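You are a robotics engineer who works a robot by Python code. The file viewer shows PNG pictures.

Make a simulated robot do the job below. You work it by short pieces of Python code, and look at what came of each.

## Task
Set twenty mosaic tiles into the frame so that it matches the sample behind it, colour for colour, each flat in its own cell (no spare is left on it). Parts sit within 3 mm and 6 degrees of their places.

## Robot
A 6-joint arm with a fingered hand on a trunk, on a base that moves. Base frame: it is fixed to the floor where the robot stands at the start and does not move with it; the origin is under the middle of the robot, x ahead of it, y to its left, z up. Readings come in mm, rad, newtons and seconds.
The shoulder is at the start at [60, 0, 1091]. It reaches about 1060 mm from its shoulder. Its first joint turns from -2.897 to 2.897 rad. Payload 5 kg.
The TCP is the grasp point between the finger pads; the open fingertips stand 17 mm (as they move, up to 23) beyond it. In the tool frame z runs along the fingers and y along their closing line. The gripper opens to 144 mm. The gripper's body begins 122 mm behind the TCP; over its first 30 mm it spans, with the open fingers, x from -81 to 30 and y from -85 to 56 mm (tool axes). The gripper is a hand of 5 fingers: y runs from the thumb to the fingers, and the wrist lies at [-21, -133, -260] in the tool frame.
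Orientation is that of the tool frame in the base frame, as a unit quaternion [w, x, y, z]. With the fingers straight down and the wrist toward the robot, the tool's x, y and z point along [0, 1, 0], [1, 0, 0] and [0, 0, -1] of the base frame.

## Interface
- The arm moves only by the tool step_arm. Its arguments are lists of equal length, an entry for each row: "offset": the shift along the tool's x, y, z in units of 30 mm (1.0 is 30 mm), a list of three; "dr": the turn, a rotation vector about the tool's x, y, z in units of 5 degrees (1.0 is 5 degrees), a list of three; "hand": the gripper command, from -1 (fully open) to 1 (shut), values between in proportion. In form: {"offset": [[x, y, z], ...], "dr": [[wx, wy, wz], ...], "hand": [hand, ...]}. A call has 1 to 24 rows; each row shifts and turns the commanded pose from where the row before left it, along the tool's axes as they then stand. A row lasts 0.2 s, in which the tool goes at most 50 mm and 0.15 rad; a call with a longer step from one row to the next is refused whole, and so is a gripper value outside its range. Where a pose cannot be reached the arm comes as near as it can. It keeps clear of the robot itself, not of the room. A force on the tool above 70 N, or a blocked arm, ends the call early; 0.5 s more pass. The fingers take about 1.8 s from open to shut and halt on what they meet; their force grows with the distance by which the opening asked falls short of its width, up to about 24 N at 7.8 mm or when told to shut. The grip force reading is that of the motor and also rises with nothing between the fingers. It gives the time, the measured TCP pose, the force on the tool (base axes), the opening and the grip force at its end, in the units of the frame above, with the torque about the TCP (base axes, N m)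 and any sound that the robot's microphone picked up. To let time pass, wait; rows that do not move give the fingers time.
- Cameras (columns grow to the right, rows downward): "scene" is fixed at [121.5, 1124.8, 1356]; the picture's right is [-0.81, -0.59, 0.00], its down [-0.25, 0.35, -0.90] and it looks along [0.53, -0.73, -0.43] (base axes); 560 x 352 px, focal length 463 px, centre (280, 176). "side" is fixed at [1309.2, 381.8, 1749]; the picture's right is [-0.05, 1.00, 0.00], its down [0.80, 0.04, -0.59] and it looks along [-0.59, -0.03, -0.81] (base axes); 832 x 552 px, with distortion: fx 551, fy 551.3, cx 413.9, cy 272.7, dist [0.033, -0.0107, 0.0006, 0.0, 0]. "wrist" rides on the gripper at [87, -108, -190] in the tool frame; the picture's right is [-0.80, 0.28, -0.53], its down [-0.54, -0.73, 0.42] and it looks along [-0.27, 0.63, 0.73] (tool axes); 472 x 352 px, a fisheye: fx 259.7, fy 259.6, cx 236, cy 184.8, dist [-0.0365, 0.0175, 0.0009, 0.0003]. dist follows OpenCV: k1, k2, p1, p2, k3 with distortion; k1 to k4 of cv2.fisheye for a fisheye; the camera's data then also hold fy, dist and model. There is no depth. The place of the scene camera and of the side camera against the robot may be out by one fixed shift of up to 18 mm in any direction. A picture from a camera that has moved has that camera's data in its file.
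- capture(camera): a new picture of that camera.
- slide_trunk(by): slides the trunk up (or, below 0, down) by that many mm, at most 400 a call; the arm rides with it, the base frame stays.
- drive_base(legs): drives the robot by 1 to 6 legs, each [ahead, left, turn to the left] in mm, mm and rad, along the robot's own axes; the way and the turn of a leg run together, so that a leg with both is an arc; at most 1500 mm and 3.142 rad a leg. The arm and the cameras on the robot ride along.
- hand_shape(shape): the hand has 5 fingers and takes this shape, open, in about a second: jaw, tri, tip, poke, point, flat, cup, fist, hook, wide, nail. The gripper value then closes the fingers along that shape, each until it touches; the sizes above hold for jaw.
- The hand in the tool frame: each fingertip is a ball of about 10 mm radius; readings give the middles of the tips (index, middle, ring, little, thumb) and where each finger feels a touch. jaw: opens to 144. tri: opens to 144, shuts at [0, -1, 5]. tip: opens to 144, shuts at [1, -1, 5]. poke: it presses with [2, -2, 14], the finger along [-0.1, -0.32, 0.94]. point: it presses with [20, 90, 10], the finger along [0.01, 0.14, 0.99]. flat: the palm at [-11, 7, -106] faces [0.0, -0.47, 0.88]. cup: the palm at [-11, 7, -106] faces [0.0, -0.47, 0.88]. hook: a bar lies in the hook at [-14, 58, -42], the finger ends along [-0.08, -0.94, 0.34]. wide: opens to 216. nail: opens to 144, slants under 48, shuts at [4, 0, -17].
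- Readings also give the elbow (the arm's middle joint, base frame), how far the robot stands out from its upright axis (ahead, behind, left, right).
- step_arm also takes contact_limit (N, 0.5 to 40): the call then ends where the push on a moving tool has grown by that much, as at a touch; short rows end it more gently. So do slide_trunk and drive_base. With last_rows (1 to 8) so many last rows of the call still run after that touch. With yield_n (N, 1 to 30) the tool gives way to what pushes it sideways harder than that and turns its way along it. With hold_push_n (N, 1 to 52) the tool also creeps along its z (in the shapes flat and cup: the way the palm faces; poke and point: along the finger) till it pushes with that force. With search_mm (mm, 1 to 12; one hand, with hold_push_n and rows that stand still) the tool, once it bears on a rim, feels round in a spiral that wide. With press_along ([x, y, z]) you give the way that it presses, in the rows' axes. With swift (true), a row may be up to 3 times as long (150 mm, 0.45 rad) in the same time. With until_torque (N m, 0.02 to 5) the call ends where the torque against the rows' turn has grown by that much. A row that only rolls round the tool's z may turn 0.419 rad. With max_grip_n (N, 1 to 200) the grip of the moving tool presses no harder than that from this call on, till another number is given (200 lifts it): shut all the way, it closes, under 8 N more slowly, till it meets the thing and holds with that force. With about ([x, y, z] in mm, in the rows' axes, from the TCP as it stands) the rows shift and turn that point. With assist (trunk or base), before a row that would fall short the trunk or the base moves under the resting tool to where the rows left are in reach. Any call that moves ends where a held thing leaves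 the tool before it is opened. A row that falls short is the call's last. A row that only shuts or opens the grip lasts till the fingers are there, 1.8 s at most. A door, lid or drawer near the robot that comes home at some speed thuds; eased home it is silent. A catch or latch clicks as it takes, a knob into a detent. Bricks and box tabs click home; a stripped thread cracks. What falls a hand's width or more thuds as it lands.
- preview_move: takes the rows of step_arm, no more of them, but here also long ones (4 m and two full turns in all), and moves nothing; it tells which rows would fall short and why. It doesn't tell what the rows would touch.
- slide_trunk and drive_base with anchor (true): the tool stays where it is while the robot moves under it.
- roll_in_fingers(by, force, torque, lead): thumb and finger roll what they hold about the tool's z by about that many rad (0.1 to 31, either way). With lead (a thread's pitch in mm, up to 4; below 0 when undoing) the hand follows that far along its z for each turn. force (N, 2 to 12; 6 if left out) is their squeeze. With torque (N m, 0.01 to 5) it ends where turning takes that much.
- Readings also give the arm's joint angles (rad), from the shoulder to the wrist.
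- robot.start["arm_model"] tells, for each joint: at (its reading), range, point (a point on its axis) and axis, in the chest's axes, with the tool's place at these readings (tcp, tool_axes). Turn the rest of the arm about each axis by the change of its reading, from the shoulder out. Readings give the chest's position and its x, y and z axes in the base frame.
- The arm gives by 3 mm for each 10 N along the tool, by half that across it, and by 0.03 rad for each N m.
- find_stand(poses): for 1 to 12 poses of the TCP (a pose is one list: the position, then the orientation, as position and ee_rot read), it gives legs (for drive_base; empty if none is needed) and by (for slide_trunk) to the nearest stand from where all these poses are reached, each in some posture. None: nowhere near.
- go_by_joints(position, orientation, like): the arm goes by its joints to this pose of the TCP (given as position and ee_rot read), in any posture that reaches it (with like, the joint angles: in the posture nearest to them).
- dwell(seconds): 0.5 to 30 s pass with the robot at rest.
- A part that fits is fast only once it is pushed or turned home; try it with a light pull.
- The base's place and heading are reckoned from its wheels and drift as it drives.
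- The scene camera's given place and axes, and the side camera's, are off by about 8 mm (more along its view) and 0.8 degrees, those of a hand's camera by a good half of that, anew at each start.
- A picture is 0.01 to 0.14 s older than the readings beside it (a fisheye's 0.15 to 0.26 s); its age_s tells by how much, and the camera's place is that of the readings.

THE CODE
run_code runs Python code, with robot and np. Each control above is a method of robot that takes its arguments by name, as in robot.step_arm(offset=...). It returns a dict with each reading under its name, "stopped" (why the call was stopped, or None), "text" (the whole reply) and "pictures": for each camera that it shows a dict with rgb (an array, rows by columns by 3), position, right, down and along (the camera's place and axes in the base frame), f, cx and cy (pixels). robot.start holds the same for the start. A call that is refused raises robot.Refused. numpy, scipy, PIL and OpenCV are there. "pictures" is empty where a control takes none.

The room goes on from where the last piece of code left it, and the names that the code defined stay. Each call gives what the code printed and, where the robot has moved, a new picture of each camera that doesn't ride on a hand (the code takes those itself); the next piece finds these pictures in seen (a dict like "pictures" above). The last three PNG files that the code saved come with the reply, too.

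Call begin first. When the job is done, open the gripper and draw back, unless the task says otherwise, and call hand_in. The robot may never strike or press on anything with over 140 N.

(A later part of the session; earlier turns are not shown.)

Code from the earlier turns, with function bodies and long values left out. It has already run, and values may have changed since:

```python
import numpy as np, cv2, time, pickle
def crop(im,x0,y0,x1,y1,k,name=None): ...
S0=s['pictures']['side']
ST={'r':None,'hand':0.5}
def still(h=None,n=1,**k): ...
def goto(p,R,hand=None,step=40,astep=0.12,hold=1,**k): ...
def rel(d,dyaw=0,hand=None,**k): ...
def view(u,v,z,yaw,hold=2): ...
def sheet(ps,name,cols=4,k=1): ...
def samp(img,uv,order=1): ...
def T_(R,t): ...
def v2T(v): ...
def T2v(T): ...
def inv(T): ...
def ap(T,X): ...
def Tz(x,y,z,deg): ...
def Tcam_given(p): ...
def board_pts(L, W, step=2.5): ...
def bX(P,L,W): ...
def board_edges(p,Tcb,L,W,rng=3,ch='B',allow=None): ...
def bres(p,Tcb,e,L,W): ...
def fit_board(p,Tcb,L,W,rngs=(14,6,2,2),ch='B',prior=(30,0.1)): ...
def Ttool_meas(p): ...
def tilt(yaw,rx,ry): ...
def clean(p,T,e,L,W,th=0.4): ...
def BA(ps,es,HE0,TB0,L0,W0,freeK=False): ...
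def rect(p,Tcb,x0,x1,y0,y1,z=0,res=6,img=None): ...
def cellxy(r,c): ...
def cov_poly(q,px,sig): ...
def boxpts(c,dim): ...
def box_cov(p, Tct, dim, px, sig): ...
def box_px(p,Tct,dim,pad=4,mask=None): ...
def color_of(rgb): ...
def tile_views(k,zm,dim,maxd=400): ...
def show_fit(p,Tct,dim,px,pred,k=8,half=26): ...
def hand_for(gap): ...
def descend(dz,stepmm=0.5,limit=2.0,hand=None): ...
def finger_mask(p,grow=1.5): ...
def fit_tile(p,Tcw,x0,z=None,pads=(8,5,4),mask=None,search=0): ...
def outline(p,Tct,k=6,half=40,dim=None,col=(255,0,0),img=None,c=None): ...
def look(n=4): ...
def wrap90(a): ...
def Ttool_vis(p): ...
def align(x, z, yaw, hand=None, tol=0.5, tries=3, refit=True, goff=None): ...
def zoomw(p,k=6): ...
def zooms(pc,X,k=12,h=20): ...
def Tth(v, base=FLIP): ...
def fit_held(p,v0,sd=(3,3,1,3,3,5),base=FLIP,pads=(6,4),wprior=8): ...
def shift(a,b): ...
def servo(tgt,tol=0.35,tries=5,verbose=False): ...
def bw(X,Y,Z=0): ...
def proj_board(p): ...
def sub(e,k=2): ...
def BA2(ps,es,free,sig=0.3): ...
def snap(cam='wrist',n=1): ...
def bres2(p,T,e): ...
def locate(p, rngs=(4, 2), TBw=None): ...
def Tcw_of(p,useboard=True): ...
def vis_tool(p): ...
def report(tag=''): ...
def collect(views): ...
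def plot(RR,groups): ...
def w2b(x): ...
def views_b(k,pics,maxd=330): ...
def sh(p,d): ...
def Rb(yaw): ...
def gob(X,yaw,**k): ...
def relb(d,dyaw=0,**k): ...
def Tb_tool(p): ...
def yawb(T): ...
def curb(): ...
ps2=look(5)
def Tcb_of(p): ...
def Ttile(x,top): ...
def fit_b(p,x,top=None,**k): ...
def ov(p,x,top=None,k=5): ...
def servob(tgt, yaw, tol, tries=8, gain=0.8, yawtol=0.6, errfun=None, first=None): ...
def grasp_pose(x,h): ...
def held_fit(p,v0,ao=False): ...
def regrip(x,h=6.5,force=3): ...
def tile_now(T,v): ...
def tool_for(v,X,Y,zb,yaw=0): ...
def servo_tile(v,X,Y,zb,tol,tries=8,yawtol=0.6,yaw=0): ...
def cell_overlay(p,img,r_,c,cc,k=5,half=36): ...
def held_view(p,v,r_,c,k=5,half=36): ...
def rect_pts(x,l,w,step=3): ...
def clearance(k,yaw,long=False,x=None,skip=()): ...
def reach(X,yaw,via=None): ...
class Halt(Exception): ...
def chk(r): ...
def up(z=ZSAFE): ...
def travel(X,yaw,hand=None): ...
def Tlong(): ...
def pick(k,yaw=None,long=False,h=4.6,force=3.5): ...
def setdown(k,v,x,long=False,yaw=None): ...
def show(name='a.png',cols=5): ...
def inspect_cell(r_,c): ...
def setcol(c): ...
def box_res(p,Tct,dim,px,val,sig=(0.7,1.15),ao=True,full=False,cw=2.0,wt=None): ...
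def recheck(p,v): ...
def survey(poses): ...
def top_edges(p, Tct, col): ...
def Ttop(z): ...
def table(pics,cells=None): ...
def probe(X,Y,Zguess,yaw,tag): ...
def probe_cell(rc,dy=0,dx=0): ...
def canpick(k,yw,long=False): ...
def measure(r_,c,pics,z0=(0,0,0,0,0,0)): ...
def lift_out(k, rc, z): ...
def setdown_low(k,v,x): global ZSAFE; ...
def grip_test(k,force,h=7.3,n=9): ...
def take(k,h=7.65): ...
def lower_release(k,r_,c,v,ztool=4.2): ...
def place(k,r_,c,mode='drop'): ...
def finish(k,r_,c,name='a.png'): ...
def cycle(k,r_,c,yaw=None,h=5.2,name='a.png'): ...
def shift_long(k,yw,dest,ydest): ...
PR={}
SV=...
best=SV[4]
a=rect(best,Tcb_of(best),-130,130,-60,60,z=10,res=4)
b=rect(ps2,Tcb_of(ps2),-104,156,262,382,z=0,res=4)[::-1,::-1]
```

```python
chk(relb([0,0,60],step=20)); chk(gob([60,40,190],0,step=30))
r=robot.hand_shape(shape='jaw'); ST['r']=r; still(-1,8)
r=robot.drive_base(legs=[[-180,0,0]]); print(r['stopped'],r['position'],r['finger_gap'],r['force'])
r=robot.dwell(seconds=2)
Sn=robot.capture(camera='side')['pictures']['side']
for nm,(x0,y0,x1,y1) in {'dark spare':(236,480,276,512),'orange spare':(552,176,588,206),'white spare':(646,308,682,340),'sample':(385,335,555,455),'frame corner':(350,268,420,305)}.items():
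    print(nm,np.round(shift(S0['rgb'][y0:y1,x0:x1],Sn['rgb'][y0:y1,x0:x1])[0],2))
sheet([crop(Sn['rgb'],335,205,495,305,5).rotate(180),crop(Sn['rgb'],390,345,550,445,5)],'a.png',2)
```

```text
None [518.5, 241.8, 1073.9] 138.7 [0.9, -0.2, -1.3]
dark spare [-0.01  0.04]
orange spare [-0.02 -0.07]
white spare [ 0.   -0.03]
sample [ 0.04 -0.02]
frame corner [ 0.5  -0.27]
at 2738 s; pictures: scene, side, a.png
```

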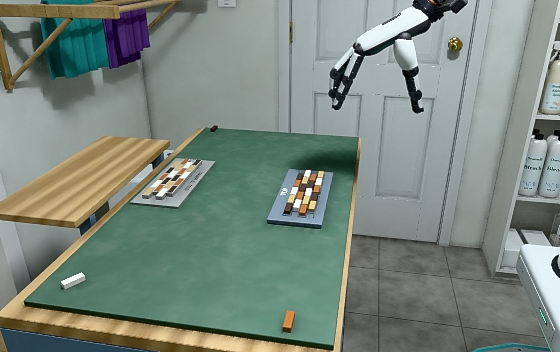

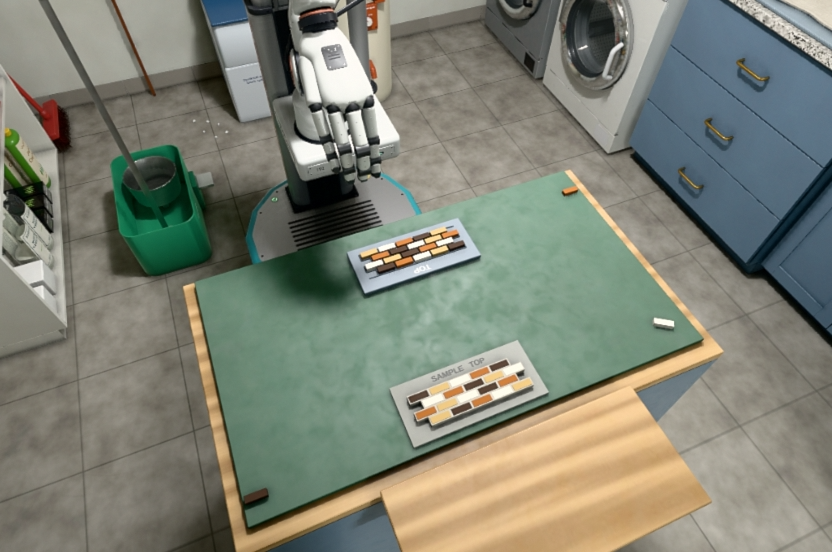

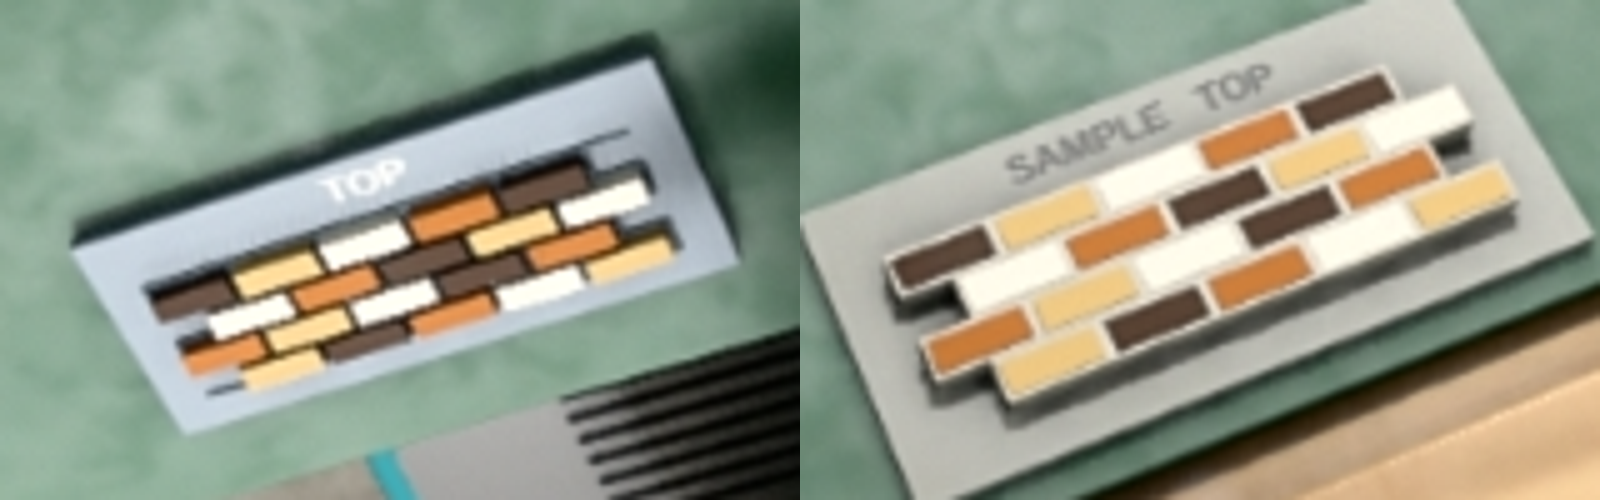

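Request:
hand_in()

```text
Handed in.
```

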